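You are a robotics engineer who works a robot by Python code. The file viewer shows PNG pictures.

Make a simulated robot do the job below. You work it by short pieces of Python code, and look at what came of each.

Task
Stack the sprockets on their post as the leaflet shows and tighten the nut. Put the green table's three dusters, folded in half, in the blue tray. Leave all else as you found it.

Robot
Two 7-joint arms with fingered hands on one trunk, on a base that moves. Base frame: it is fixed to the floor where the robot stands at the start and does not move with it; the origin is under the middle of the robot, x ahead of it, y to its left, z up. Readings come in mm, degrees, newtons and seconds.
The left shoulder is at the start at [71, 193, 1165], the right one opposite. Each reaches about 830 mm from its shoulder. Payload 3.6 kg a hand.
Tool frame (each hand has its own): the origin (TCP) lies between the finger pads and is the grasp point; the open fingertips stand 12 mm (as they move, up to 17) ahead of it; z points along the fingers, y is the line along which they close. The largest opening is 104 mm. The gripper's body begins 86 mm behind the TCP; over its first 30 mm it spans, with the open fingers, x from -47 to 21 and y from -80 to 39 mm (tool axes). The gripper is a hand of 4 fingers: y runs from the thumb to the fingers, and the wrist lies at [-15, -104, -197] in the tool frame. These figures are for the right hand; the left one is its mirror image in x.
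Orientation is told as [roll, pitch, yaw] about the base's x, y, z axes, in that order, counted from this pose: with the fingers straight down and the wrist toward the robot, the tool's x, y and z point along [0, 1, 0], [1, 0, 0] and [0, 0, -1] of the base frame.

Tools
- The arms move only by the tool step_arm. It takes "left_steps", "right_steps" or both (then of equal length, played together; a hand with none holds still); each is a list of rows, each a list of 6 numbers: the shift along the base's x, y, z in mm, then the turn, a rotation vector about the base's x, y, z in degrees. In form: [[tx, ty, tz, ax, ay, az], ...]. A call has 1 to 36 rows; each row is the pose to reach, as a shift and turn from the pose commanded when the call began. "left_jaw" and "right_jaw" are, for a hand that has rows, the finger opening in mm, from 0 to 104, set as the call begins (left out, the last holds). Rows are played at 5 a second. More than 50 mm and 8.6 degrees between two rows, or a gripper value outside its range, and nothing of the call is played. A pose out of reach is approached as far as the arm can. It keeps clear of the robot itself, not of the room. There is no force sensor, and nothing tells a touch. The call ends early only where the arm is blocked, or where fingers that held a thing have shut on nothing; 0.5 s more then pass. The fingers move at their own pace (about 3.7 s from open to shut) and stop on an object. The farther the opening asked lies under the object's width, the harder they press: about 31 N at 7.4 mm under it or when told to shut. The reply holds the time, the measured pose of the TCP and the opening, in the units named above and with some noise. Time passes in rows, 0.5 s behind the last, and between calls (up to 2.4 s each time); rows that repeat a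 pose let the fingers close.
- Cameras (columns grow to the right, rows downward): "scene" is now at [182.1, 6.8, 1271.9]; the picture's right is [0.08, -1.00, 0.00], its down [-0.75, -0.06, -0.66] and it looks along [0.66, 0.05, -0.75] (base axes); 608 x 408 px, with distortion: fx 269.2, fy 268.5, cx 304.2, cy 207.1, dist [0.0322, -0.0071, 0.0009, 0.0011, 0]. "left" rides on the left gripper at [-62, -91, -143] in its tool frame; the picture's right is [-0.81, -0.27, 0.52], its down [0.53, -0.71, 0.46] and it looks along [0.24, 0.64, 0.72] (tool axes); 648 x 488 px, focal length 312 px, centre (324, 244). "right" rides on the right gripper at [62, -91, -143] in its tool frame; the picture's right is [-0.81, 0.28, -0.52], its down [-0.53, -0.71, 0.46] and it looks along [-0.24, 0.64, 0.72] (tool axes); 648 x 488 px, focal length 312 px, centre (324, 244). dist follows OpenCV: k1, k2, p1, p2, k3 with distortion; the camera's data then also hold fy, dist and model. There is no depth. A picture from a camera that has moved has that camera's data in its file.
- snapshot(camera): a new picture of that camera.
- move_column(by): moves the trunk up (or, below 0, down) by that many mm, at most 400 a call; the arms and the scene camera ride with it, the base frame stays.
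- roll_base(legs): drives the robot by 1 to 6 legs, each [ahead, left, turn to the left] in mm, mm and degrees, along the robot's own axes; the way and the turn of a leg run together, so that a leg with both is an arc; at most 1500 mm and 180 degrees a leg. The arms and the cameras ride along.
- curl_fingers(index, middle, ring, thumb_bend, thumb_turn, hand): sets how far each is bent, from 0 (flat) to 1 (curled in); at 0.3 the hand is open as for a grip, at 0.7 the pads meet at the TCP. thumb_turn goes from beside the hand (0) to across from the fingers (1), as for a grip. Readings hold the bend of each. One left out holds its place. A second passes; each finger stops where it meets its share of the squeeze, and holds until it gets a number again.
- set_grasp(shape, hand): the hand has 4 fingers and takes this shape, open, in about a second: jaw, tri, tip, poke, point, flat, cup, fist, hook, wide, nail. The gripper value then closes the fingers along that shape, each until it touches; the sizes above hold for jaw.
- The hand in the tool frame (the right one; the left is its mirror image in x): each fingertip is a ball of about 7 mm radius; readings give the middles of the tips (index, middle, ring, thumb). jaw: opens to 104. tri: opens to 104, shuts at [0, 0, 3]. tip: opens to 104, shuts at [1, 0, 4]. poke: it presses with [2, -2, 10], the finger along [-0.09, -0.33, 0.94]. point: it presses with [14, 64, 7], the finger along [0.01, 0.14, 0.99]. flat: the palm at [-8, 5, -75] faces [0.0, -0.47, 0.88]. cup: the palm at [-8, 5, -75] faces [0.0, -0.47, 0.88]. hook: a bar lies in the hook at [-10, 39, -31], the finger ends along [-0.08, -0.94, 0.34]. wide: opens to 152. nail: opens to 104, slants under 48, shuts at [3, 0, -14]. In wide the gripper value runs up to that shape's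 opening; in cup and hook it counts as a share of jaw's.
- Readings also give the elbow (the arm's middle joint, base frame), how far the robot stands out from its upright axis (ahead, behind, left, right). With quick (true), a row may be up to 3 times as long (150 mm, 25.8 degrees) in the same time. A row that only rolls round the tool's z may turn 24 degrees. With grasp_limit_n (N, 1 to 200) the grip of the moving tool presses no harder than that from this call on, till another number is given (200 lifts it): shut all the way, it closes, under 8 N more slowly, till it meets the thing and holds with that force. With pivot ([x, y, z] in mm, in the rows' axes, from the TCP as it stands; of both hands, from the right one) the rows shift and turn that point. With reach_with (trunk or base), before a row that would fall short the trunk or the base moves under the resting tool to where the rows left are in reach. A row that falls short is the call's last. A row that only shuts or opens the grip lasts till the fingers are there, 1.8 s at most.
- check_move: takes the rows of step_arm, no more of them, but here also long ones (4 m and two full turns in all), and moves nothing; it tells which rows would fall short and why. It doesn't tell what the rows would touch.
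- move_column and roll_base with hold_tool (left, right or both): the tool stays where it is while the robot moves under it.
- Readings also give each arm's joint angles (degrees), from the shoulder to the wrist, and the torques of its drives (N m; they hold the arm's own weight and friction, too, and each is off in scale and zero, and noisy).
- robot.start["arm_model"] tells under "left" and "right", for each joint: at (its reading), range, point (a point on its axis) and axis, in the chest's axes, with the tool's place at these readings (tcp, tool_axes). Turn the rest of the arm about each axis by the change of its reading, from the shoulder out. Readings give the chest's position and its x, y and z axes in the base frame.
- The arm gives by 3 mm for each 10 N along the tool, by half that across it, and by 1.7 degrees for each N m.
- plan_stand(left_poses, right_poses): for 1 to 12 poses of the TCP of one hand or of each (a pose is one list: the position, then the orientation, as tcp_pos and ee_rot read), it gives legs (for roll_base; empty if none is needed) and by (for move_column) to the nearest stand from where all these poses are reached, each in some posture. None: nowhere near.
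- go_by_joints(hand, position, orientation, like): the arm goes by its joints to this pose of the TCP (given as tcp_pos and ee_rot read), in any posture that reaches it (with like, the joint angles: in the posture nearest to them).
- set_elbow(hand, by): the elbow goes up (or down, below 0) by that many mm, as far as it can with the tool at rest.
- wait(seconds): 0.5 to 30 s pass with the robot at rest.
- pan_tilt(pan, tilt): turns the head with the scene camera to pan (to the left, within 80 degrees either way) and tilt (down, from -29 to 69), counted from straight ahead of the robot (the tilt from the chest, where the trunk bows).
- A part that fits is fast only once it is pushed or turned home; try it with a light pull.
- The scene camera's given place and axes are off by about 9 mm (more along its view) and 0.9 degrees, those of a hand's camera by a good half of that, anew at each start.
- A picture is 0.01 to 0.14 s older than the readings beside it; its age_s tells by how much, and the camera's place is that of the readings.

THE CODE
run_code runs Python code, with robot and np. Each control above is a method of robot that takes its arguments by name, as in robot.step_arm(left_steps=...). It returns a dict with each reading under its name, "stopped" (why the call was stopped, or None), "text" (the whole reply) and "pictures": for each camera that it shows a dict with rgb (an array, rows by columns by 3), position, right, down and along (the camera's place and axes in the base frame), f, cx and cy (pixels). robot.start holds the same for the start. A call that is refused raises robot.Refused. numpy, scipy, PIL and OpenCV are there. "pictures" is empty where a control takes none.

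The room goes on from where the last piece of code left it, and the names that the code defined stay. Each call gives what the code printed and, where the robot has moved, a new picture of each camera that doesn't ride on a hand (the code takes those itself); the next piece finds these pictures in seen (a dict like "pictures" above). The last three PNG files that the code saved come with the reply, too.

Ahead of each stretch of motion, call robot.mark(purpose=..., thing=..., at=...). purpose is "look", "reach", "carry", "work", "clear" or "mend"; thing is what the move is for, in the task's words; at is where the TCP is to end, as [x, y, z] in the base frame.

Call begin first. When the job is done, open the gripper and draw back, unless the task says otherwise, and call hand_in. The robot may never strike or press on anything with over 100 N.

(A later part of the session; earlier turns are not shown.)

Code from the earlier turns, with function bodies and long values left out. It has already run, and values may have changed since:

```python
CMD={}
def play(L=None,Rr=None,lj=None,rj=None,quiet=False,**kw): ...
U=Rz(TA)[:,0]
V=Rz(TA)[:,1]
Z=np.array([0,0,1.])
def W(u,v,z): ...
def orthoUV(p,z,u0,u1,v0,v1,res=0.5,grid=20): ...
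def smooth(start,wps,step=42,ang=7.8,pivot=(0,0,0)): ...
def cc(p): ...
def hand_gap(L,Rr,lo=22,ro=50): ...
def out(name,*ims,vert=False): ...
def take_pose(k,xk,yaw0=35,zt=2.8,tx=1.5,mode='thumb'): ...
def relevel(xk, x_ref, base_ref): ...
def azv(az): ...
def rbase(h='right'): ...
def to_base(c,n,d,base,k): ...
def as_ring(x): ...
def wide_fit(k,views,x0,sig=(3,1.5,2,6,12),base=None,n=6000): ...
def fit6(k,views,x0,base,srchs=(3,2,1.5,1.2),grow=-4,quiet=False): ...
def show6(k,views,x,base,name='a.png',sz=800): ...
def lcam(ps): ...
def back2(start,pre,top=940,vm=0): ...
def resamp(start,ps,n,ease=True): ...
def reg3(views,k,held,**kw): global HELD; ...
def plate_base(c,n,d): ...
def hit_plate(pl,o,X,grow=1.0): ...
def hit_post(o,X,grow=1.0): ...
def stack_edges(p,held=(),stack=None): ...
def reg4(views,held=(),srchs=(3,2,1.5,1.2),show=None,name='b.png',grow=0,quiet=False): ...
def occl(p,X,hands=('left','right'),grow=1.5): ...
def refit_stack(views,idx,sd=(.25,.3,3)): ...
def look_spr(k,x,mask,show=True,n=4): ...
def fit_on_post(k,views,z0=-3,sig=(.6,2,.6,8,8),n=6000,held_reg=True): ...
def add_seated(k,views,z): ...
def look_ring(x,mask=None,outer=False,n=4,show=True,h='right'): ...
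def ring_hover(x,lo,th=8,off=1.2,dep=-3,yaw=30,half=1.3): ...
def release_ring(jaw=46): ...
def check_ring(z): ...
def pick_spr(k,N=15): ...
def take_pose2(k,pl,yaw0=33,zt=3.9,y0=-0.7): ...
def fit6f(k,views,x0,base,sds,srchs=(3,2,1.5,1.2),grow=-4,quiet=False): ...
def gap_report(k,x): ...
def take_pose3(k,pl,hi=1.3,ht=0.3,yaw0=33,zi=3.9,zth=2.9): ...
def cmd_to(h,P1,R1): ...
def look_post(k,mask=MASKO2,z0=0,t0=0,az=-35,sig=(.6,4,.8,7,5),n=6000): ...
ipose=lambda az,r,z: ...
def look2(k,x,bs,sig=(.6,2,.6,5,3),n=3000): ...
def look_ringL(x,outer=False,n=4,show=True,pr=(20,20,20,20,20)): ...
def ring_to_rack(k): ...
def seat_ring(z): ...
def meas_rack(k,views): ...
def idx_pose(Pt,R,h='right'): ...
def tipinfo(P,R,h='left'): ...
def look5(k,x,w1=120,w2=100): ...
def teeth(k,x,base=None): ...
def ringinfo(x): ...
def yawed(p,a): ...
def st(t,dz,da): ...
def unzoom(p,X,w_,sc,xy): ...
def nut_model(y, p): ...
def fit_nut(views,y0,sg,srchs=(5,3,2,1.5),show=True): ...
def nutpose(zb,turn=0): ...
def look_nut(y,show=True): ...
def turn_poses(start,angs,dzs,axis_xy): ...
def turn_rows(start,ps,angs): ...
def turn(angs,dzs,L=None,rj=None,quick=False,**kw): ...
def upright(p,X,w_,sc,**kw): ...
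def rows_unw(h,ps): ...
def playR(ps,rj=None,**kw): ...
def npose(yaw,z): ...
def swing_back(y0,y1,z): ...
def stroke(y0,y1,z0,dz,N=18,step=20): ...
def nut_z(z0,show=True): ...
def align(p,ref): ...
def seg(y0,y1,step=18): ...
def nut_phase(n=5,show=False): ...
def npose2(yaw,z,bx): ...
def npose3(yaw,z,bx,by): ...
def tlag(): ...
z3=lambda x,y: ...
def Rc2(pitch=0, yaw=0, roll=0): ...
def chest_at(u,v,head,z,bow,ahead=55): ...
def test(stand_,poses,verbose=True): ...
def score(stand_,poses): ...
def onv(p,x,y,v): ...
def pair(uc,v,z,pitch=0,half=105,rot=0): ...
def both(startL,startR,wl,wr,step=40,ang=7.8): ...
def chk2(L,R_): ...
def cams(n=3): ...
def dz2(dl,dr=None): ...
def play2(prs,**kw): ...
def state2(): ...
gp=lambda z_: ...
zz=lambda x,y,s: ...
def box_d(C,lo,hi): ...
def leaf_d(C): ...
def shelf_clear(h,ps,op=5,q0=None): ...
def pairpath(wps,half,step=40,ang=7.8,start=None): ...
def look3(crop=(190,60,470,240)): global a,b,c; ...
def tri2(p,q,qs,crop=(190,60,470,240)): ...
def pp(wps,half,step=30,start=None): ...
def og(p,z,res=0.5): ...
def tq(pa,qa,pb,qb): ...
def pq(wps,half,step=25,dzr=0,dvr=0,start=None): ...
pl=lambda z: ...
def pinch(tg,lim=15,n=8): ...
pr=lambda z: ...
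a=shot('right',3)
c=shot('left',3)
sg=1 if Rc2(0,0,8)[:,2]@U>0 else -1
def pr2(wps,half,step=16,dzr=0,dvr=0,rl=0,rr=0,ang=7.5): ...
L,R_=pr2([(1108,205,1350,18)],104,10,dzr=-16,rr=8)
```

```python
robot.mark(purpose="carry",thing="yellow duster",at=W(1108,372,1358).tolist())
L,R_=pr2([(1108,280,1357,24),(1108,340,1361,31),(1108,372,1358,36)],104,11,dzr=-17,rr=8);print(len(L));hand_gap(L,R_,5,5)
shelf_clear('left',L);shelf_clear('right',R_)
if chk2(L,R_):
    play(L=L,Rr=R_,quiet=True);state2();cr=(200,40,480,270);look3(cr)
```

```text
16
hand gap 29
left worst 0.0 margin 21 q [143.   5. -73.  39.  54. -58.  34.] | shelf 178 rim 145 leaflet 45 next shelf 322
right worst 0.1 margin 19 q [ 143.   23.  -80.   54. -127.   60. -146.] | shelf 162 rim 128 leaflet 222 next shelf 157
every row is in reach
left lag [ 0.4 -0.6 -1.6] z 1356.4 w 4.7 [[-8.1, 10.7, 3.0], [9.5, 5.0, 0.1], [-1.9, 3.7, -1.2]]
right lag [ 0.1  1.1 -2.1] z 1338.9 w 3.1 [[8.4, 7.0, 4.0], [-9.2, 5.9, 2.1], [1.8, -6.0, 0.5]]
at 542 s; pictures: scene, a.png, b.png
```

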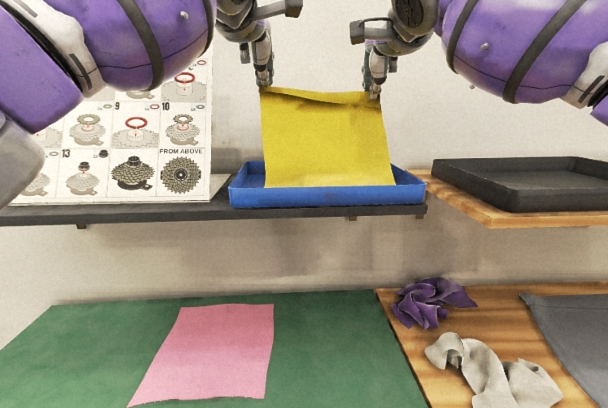

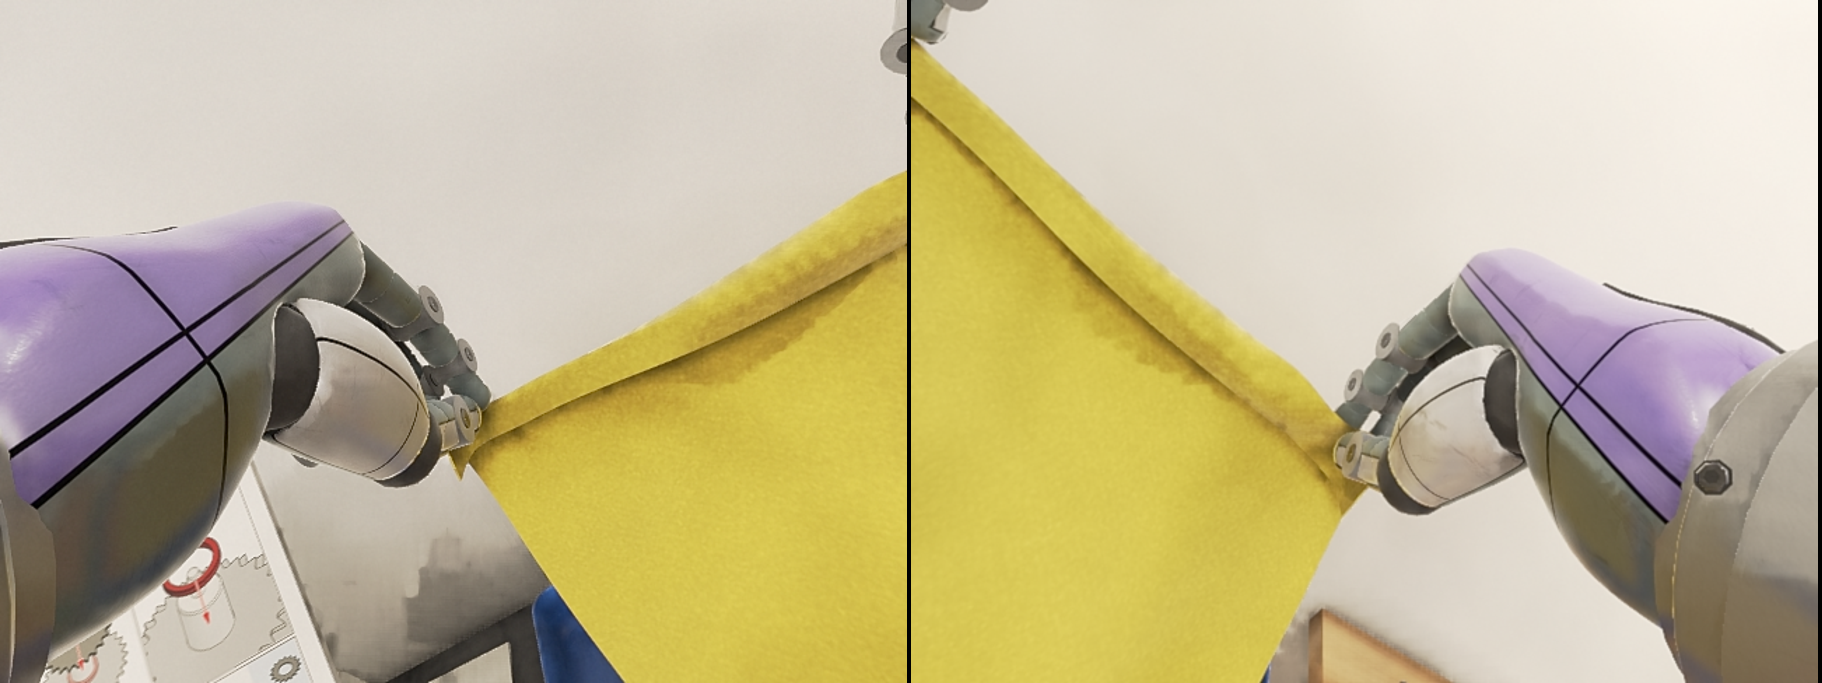

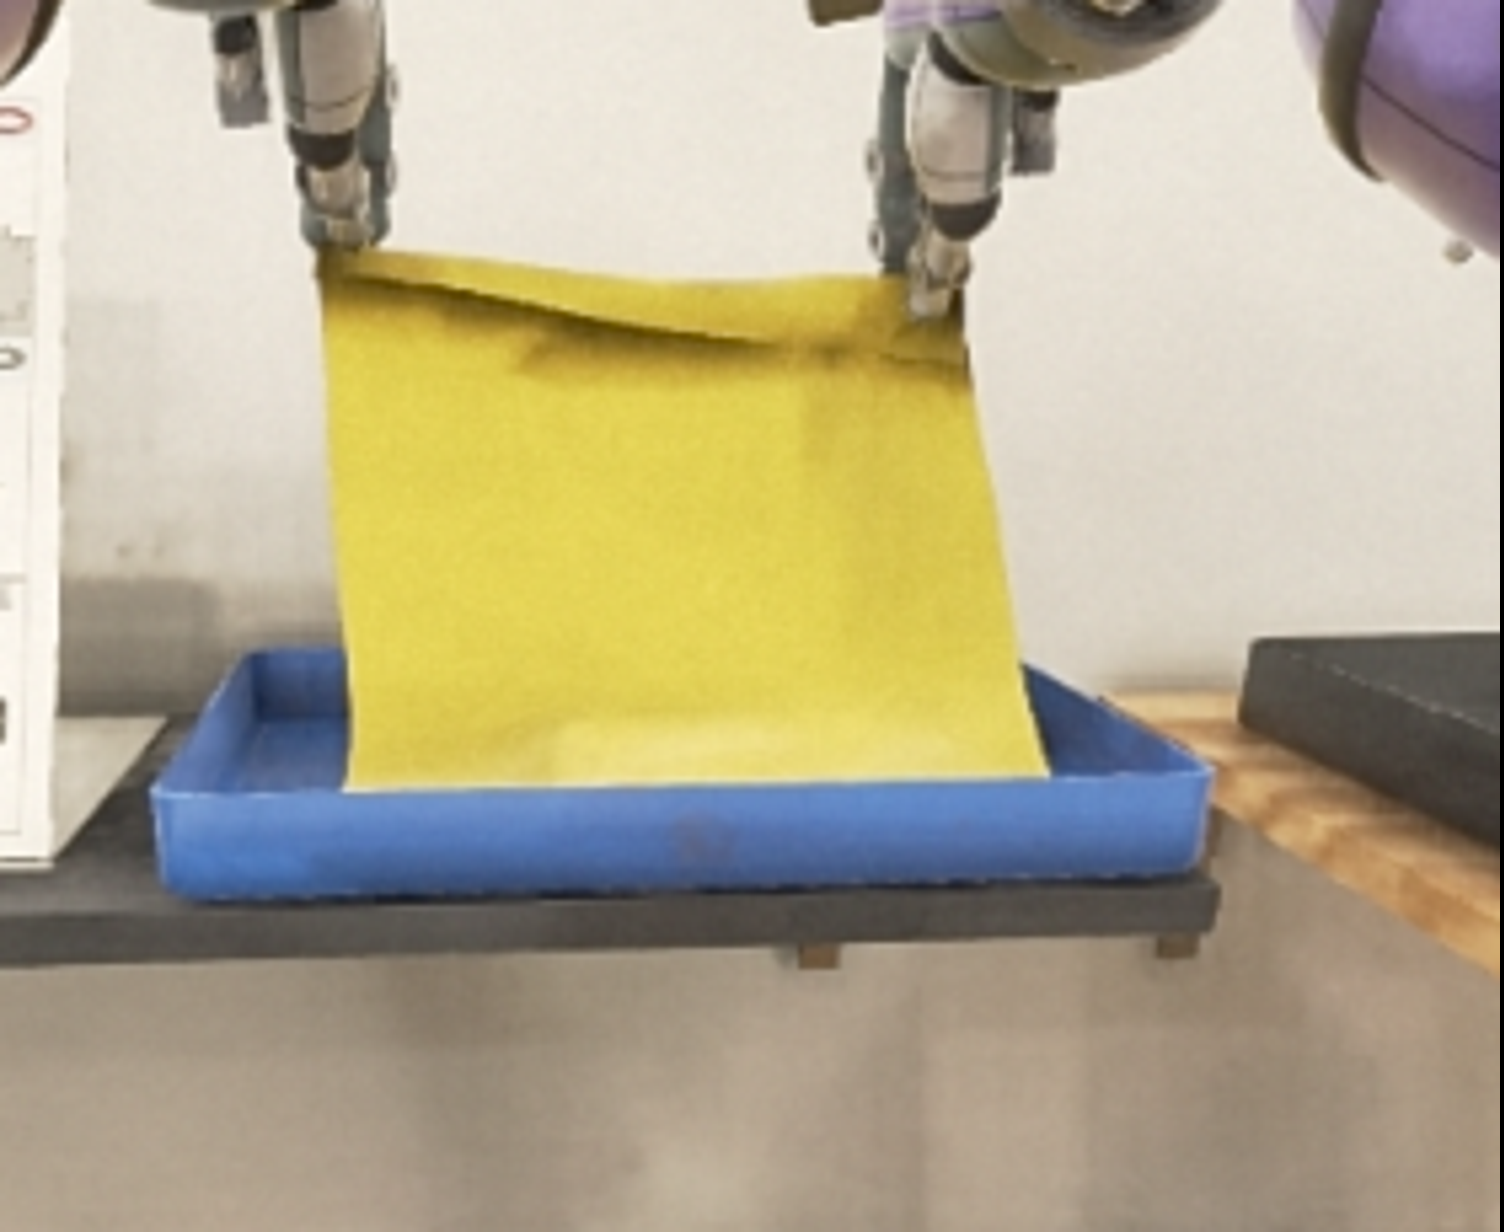

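```python
robot.mark(purpose="work",thing="yellow duster",at=W(1112,345,1236).tolist())
wl=[(W(1005,392,1330),Rc2(36,-5)),(W(1006,406,1296),Rc2(34,-5)),(W(1007,408,1279),Rc2(31,-5)),(W(1008,380,1264),Rc2(21,-5)),(W(1009,335,1243),Rc2(8,-5))]
wr=[(W(1213,392,1310),Rc2(36,2,sg*8)),(W(1214,406,1274),Rc2(34,2,sg*7)),(W(1215,408,1256),Rc2(30,2,sg*6)),(W(1216,385,1244),Rc2(18,2,sg*4)),(W(1217,350,1230),Rc2(3,2,sg*2))]
L,R_=both(CMD['left'],CMD['right'],wl,wr,15,6);print(len(L));hand_gap(L,R_,5,5)
shelf_clear('left',L);shelf_clear('right',R_)
if chk2(L,R_):
    play(L=L,Rr=R_,quiet=True);state2();cr=(215,120,470,280);look3(cr)
    out('c.png',orthoUV(cc(c),1172,940,1290,215,470,0.4,20),orthoUV(cc(a),1172,940,1290,215,470,0.4,20))
```

```text
12
hand gap 32
left worst 0.1 margin 17 q [140.  -3. -69.  23.  64. -76.  21.] | shelf 71 rim 59 leaflet 44 next shelf 285
right worst 3.8 margin 1 q [ 144.   10.  -94.   21.  -90.   73. -171.] | shelf 58 rim 46 leaflet 211 next shelf 94
right hand would fall short: row 12 (row 12: joint 7 at its end (1 is at the shoulder); short by 12.0 mm and 5.0 degrees; the last pose is in reach with the trunk moved by 50.0 mm; with reach_with the robot looks for a place from which the rows are in reach)
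at 542 s; pictures: scene
```

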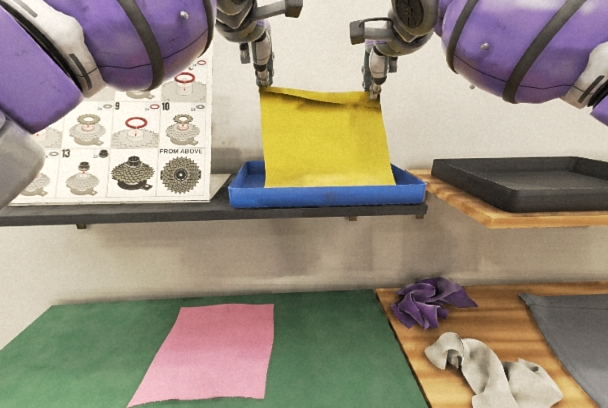

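```python
wl[-1]=(W(1009,332,1241),Rc2(9,-5));wr[-2]=(W(1216,383,1244),Rc2(21,1,sg*4));wr[-1]=(W(1217,345,1229),Rc2(9,0,sg*2))
L,R_=both(CMD['left'],CMD['right'],wl,wr,15,6);print(len(L));hand_gap(L,R_,5,5)
if chk2(L,R_):
    play(L=L,Rr=R_,quiet=True);state2();cr=(215,120,470,280);look3(cr)
    out('c.png',orthoUV(cc(c),1172,940,1290,215,470,0.4,20),orthoUV(cc(a),1172,940,1290,215,470,0.4,20))
```

```text
12
hand gap 32
every row is in reach
left lag [ 0.2 -0.2 -1.2] z 1239.8 w 4.7 [[-8.1, 10.7, 3.0], [9.5, 5.0, 0.1], [-1.9, 3.7, -1.2]]
right lag [ 0.1  1.1 -1.7] z 1227.3 w 3.1 [[8.4, 7.0, 4.0], [-9.2, 5.9, 2.1], [1.8, -6.0, 0.5]]
at 545 s; pictures: scene, a.png, b.png, c.png
```

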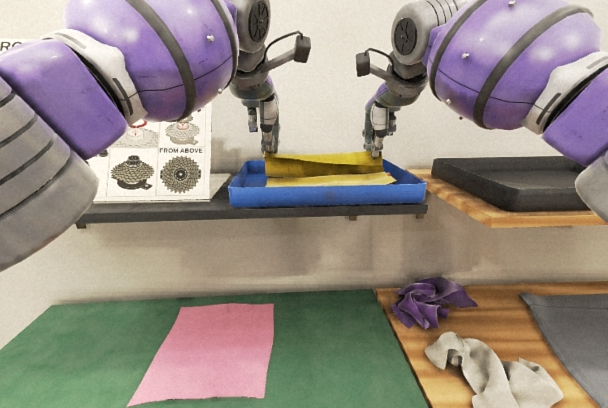

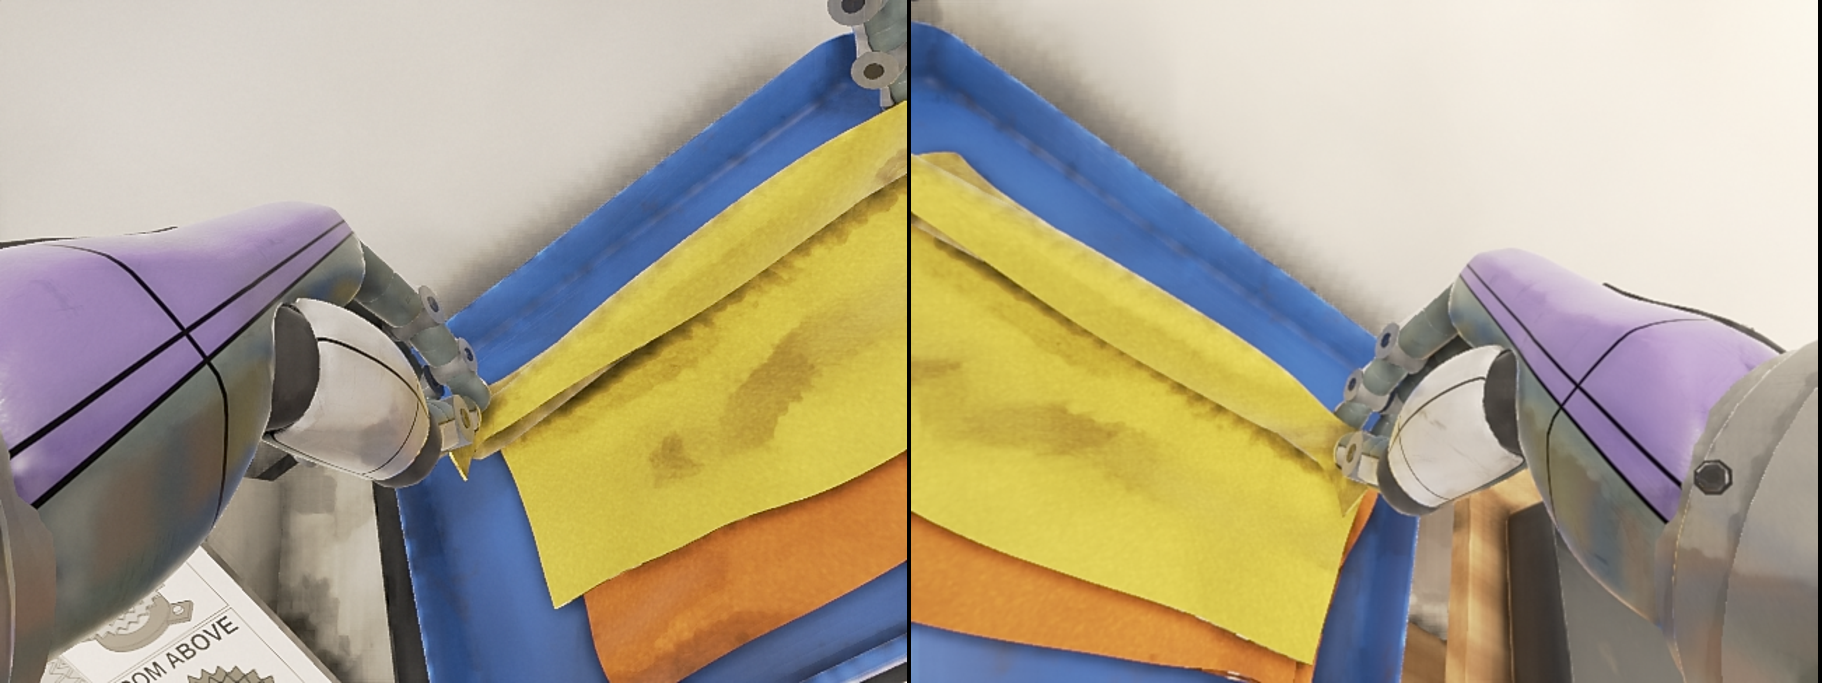

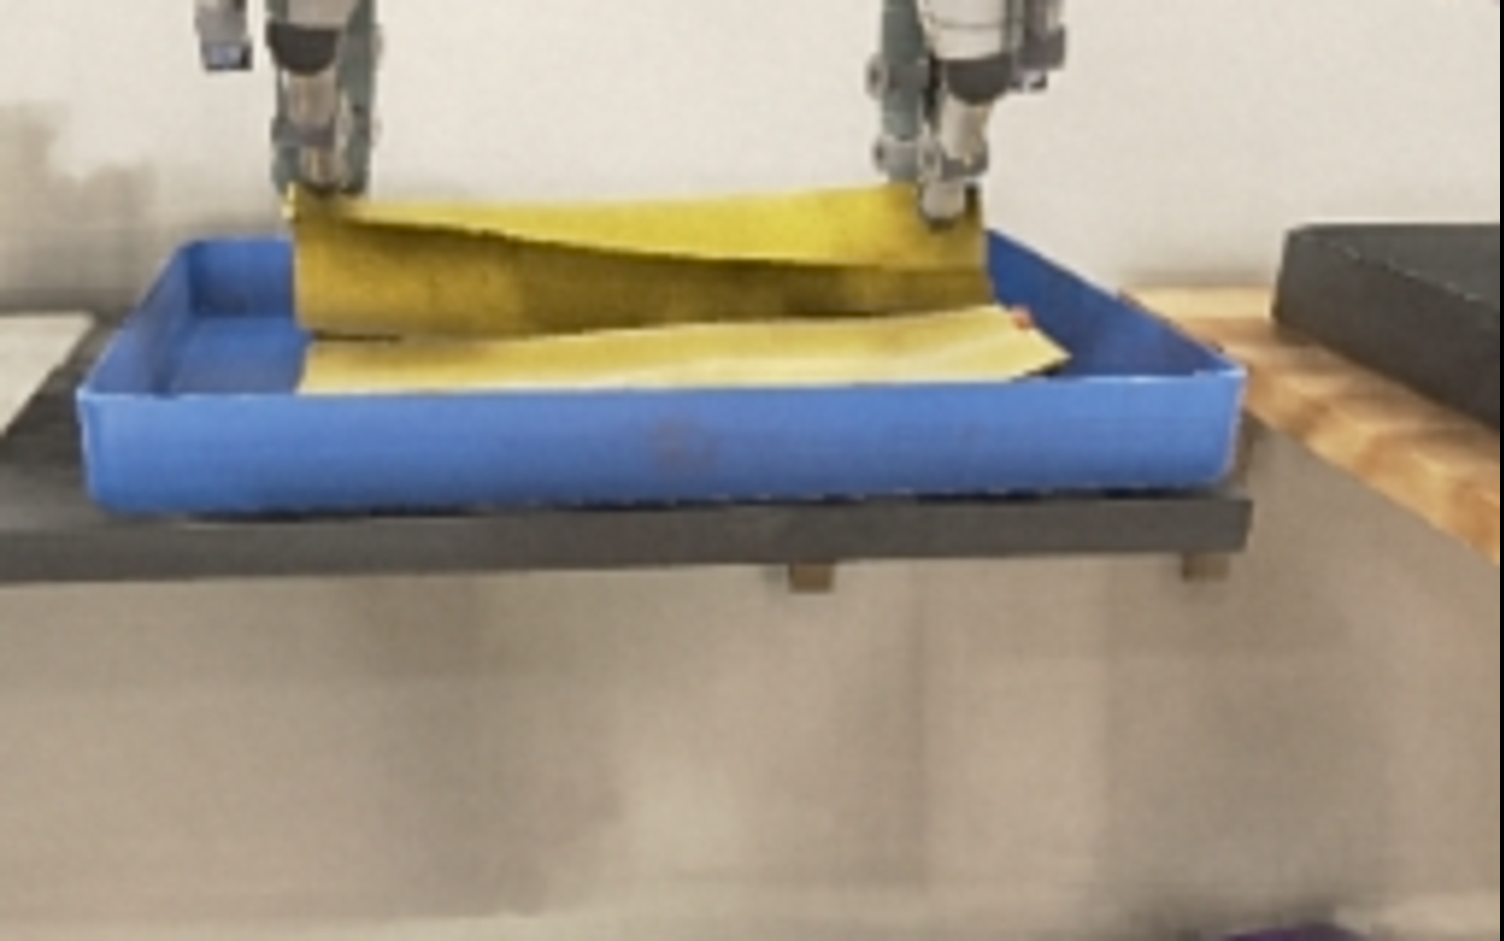

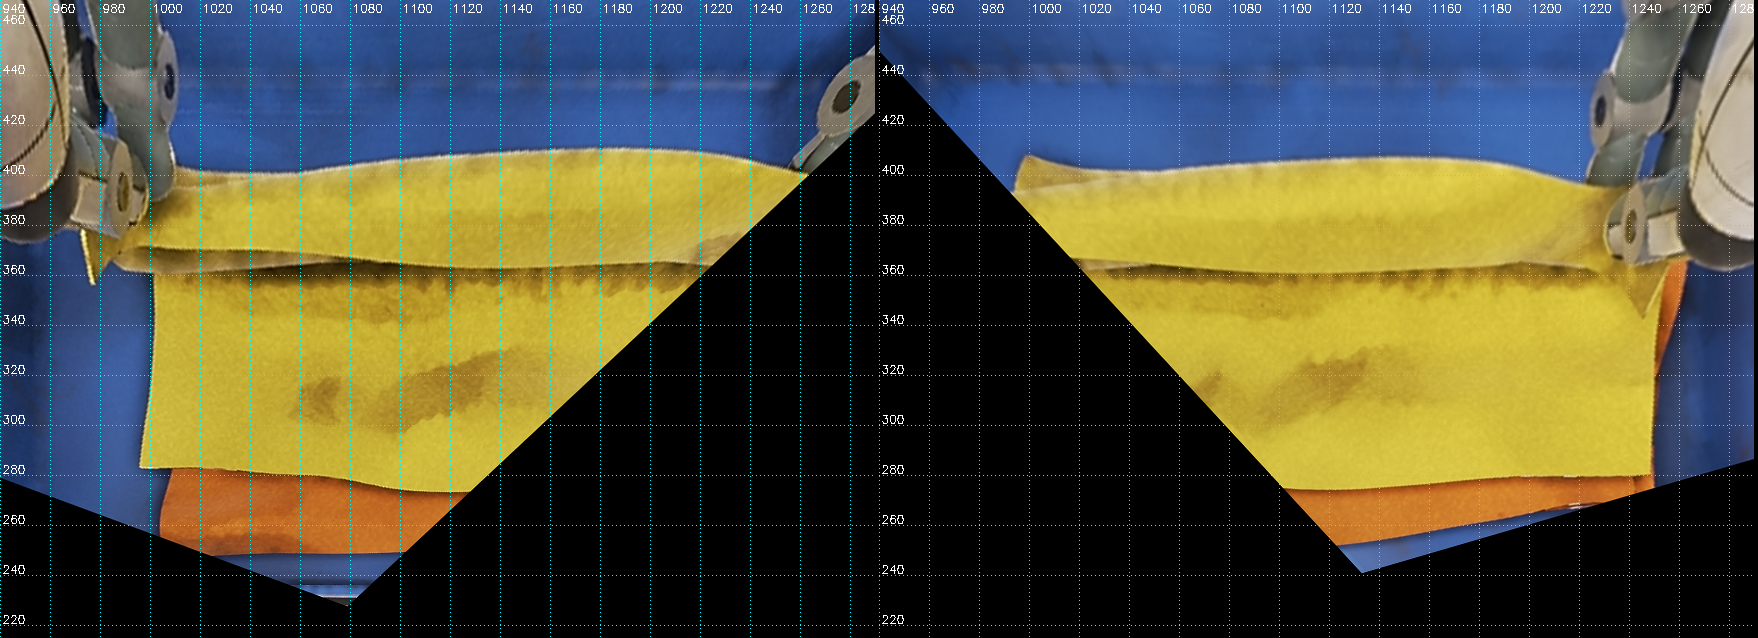

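```python
robot.mark(purpose="work",thing="yellow duster",at=W(1112,300,1200).tolist())
wl=[(W(1008,306,1222),Rc2(3,-5)),(W(1007,290,1204),Rc2(-3,-5)),(W(1007,291,1193),Rc2(-3,-5))]
wr=[(W(1217,322,1224),Rc2(0,-2)),(W(1217,308,1217),Rc2(-7,-3)),(W(1217,309,1209),Rc2(-8,-3))]
L,R_=both(CMD['left'],CMD['right'],wl,wr,10,5);print(len(L));hand_gap(L,R_,5,5)
shelf_clear('left',L,24);shelf_clear('right',R_,28)
if chk2(L,R_):
    play(L=L,Rr=R_,quiet=True);state2();cr=(215,120,470,280);look3(cr)
    out('c.png',orthoUV(cc(c),1175,940,1290,215,470,0.4,20),orthoUV(cc(a),1180,940,1290,215,470,0.4,20))
```

```text
7
hand gap 36
left worst 0.0 margin 25 q [137.   5. -75.  41.  72. -86.  30.] | shelf 21 rim 13 leaflet 53 next shelf 274
right worst 1.1 margin 1 q [ 142.    6.  -80.   12. -102.   87. -171.] | shelf 35 rim 34 leaflet 226 next shelf 78
every row is in reach
left lag [ 1.4 -0.3 -0.8] z 1192.2 w 4.7 [[-8.1, 10.7, 3.0], [9.5, 5.0, 0.1], [-1.9, 3.7, -1.2]]
right lag [ 0.2 -0.4 -3.2] z 1205.8 w 3.1 [[8.4, 7.0, 4.0], [-9.2, 5.9, 2.1], [1.8, -6.0, 0.5]]
at 548 s; pictures: scene, a.png, b.png, c.png
```

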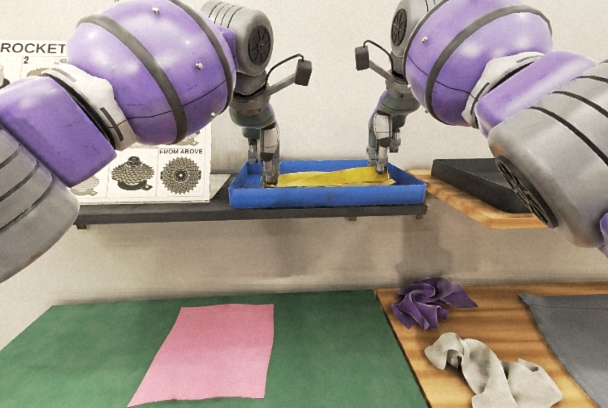

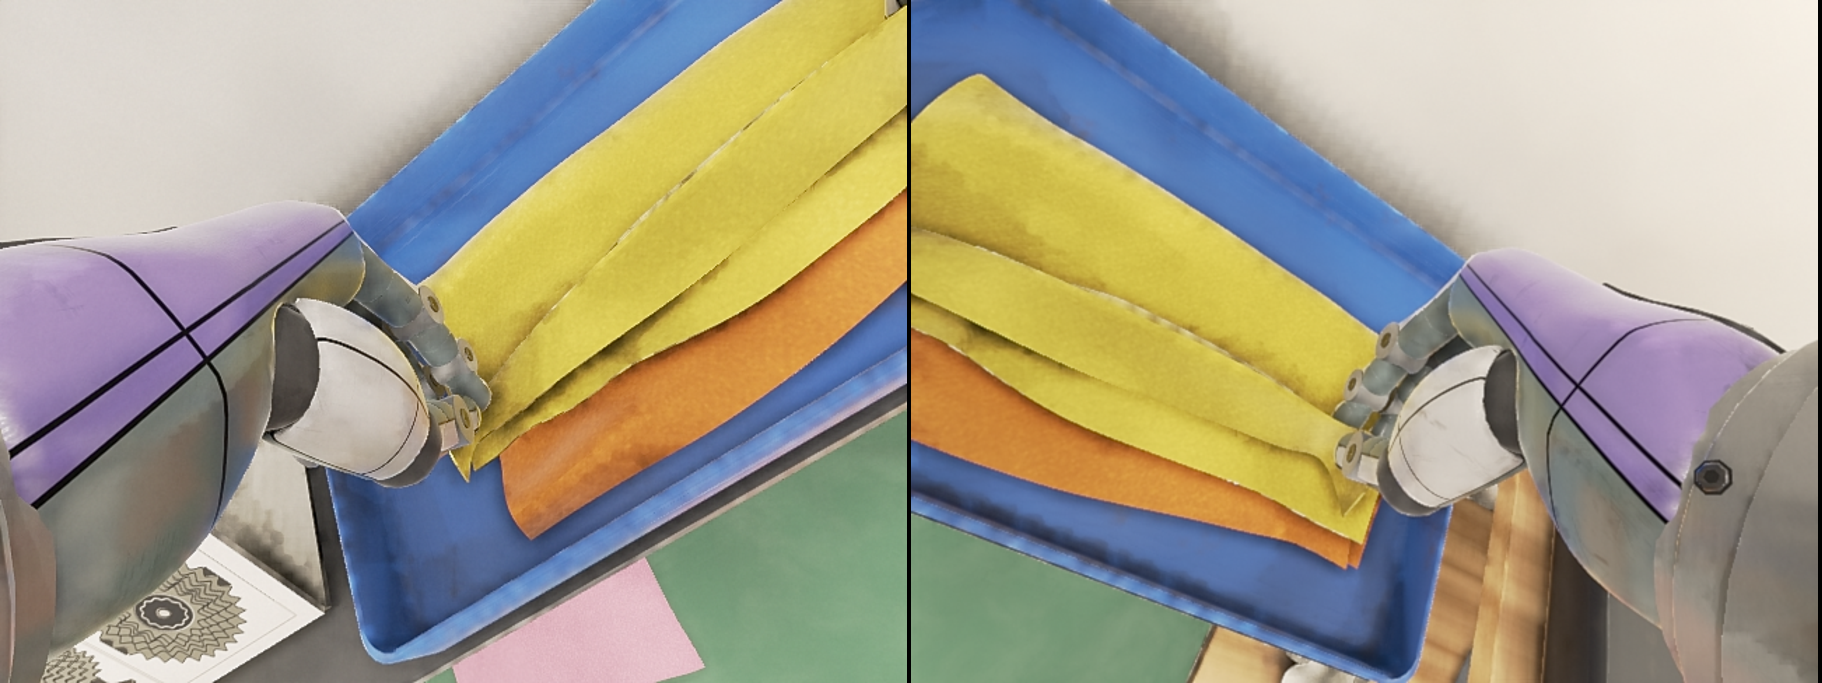

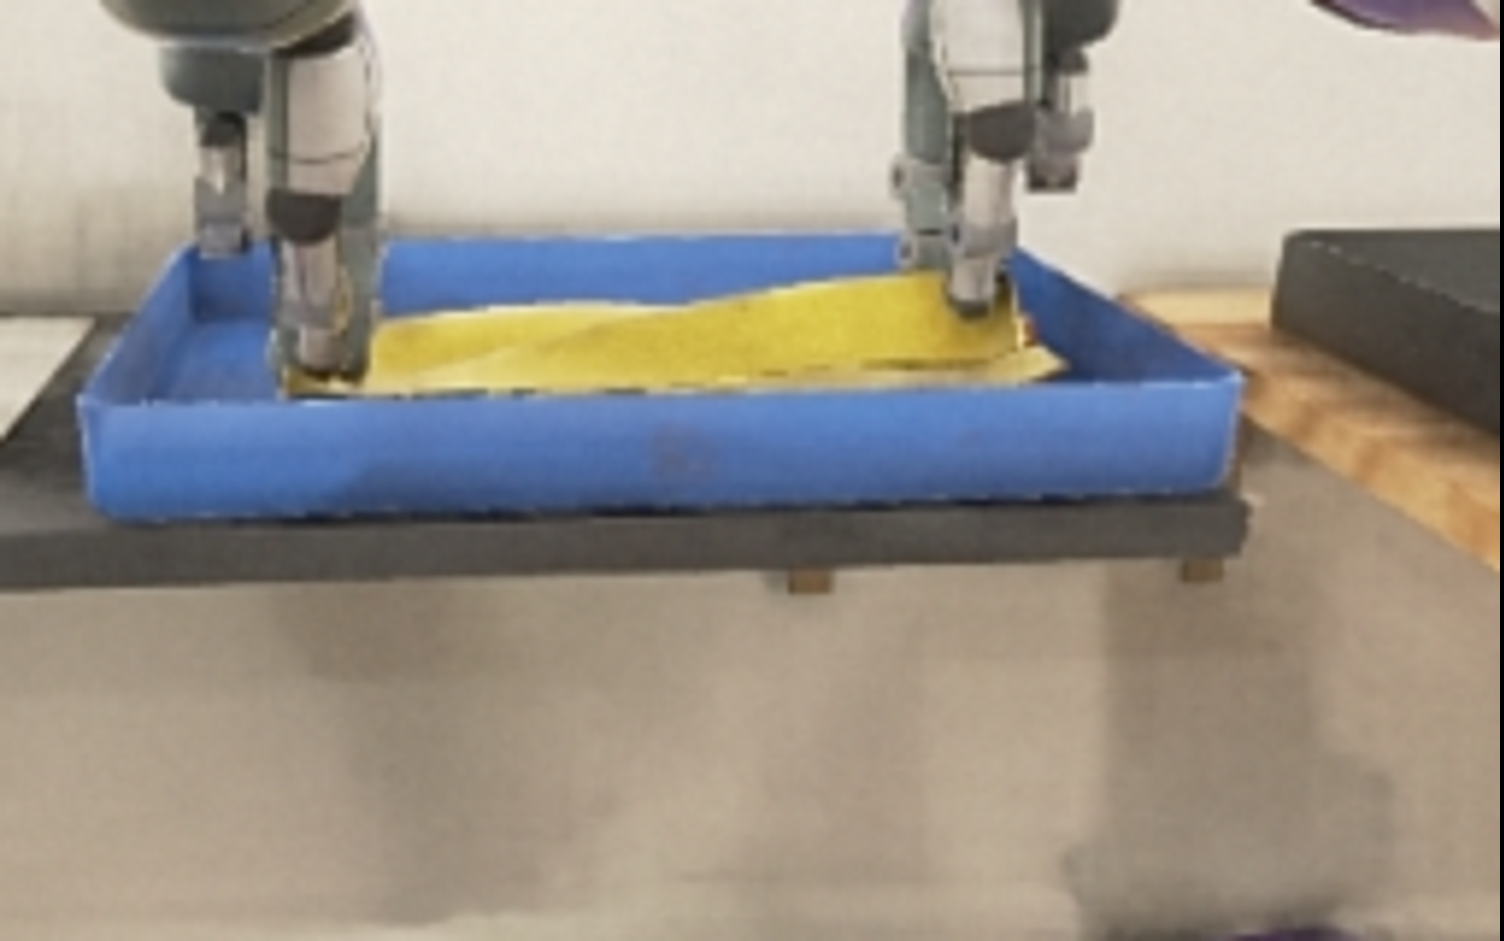

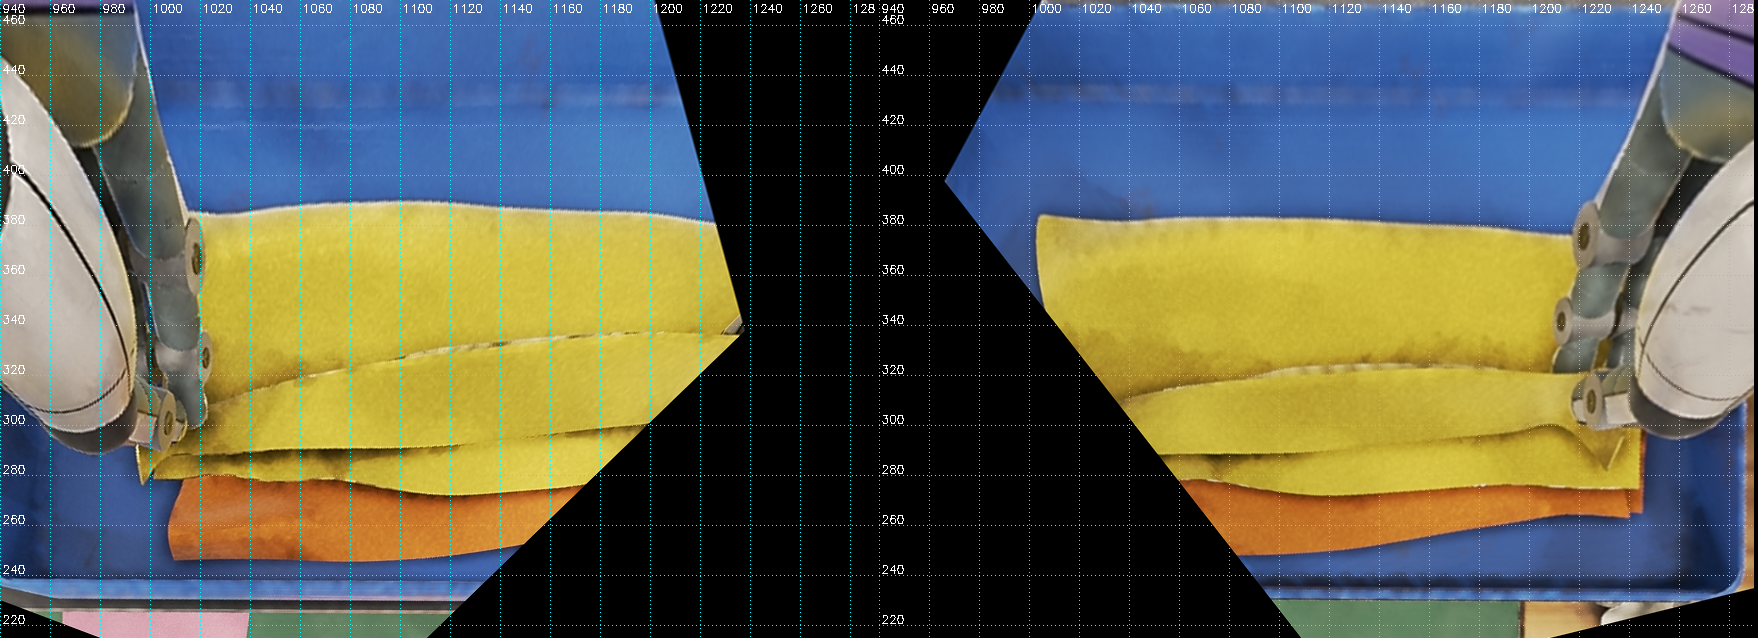

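```python
robot.mark(purpose="clear",thing="yellow duster",at=W(1112,298,1222).tolist())
L=[CMD['left']]*4+[(W(1007,292,1203),Rc2(-2,-5)),(W(1007,292,1214),Rc2(0,-5))]
R_=[CMD['right']]*4+[(W(1217,306,1218),Rc2(-5,-3)),(W(1217,302,1229),Rc2(-1,-2))]
try: play(L=L,Rr=R_,lj=26,rj=32,quiet=True)
except RuntimeError as e: print(e)
state2();look3(cr)
out('c.png',orthoUV(cc(c),1178,940,1290,215,470,0.4,20),orthoUV(cc(a),1182,940,1290,215,470,0.4,20))
```

```text
left lag [-0.2 -0.4 -0.7] z 1213.3 w 26.1 [[-7.8, 20.5, 4.3], [7.6, 19.5, 3.5], [-0.1, -20.6, 2.8]]
right lag [-0.1  1.8 -2.1] z 1226.9 w 33.1 [[8.7, 23.2, 3.9], [-9.4, 22.9, 4.1], [0.4, -24.2, 3.0]]
at 550 s; pictures: scene, a.png, b.png, c.png
```

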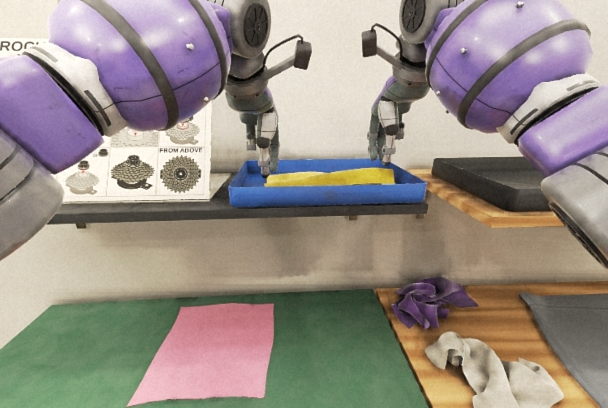

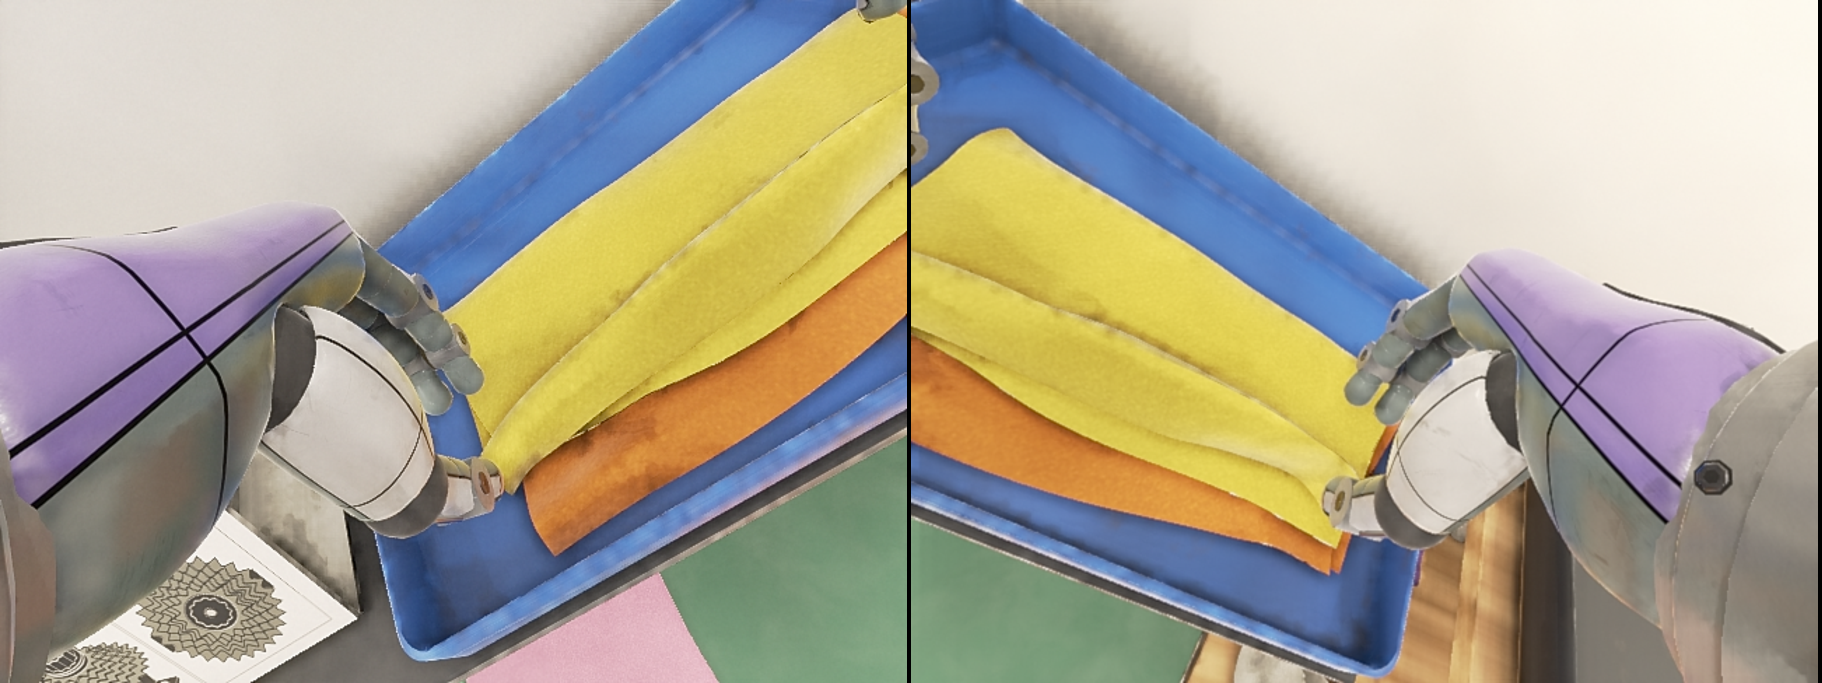

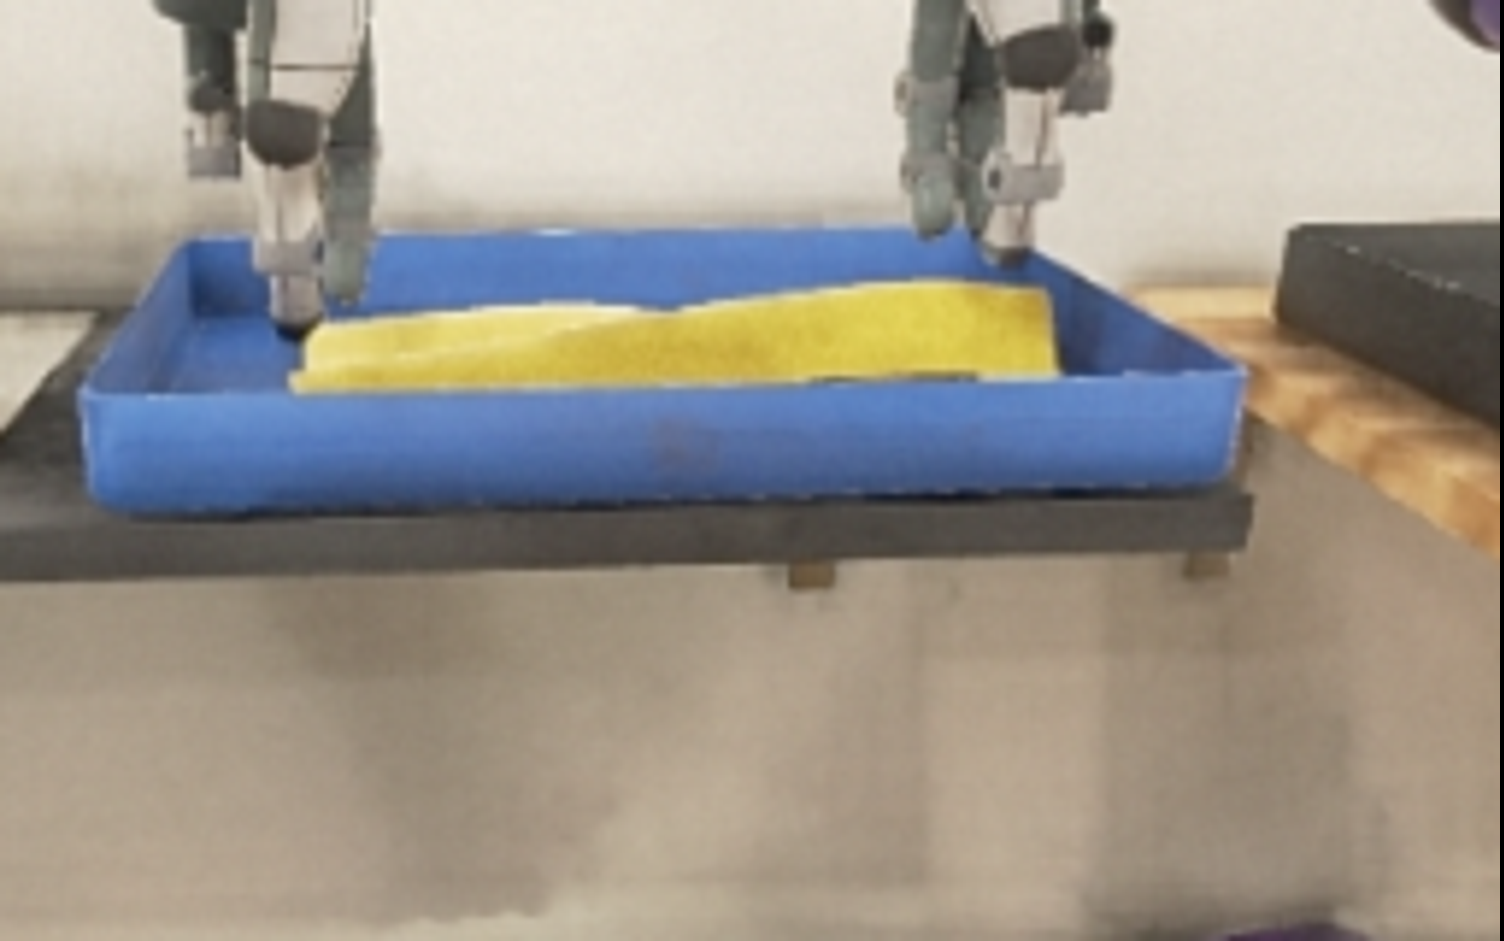

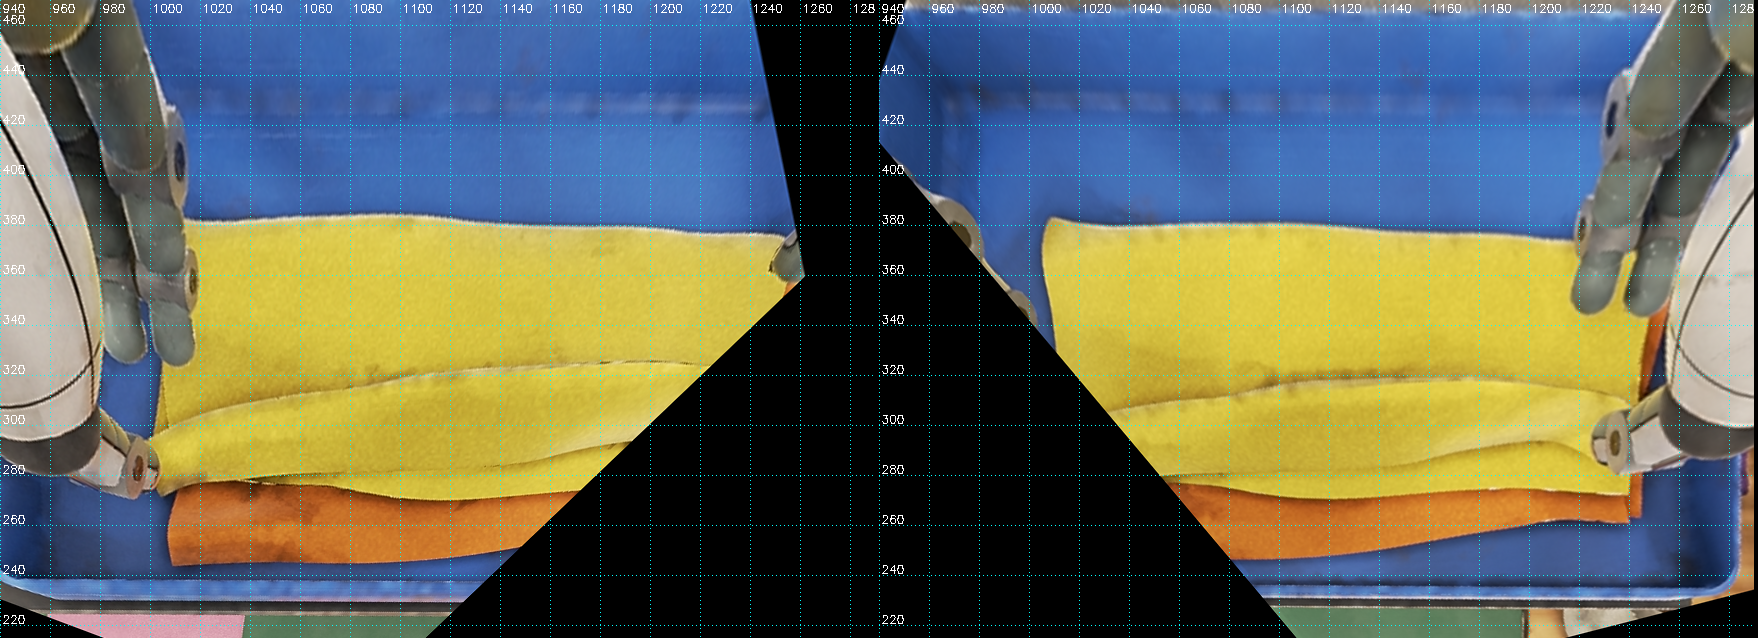

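```python
robot.mark(purpose="work",thing="yellow duster",at=W(1192,376,1179).tolist())
R1=smooth(CMD['right'],[(W(1205,328,1232),Rc2(6,0)),(W(1194,348,1212),Rc2(11,2)),(W(1192,350,1192),Rc2(12,2)),(W(1192,350,1179.5),Rc2(12,2))],10,5)
L1=smooth(CMD['left'],[(W(1000,280,1240),Rc2(4,-8))],8,5)
shelf_clear('right',R1,5);hand_gap(L1,R1,26,5)
if chk2(L1+[L1[-1]]*(len(R1)-len(L1)),R1):
    try: play(L=L1,Rr=R1,rj=0,quiet=True,grasp_limit_n=10)
    except RuntimeError as e: print(e)
    state2();look3(cr)
```

```text
right worst 0.0 margin 10 q [ 120.   19.  -49.   56. -136.   80. -157.] | shelf 6 rim 45 leaflet 209 next shelf 92
hand gap 40
every row is in reach
left lag [-0.2 -0.8 -0.5] z 1239.5 w 26.1 [[-7.8, 20.5, 4.3], [7.6, 19.5, 3.5], [-0.1, -20.6, 2.8]]
right lag [ 0.5  0.6 -0.1] z 1179.4 w 0.0 [[9.0, 1.3, 4.0], [-8.1, 1.3, 4.0], [-0.2, -4.9, 1.8]]
at 553 s; pictures: scene, a.png, b.png
```

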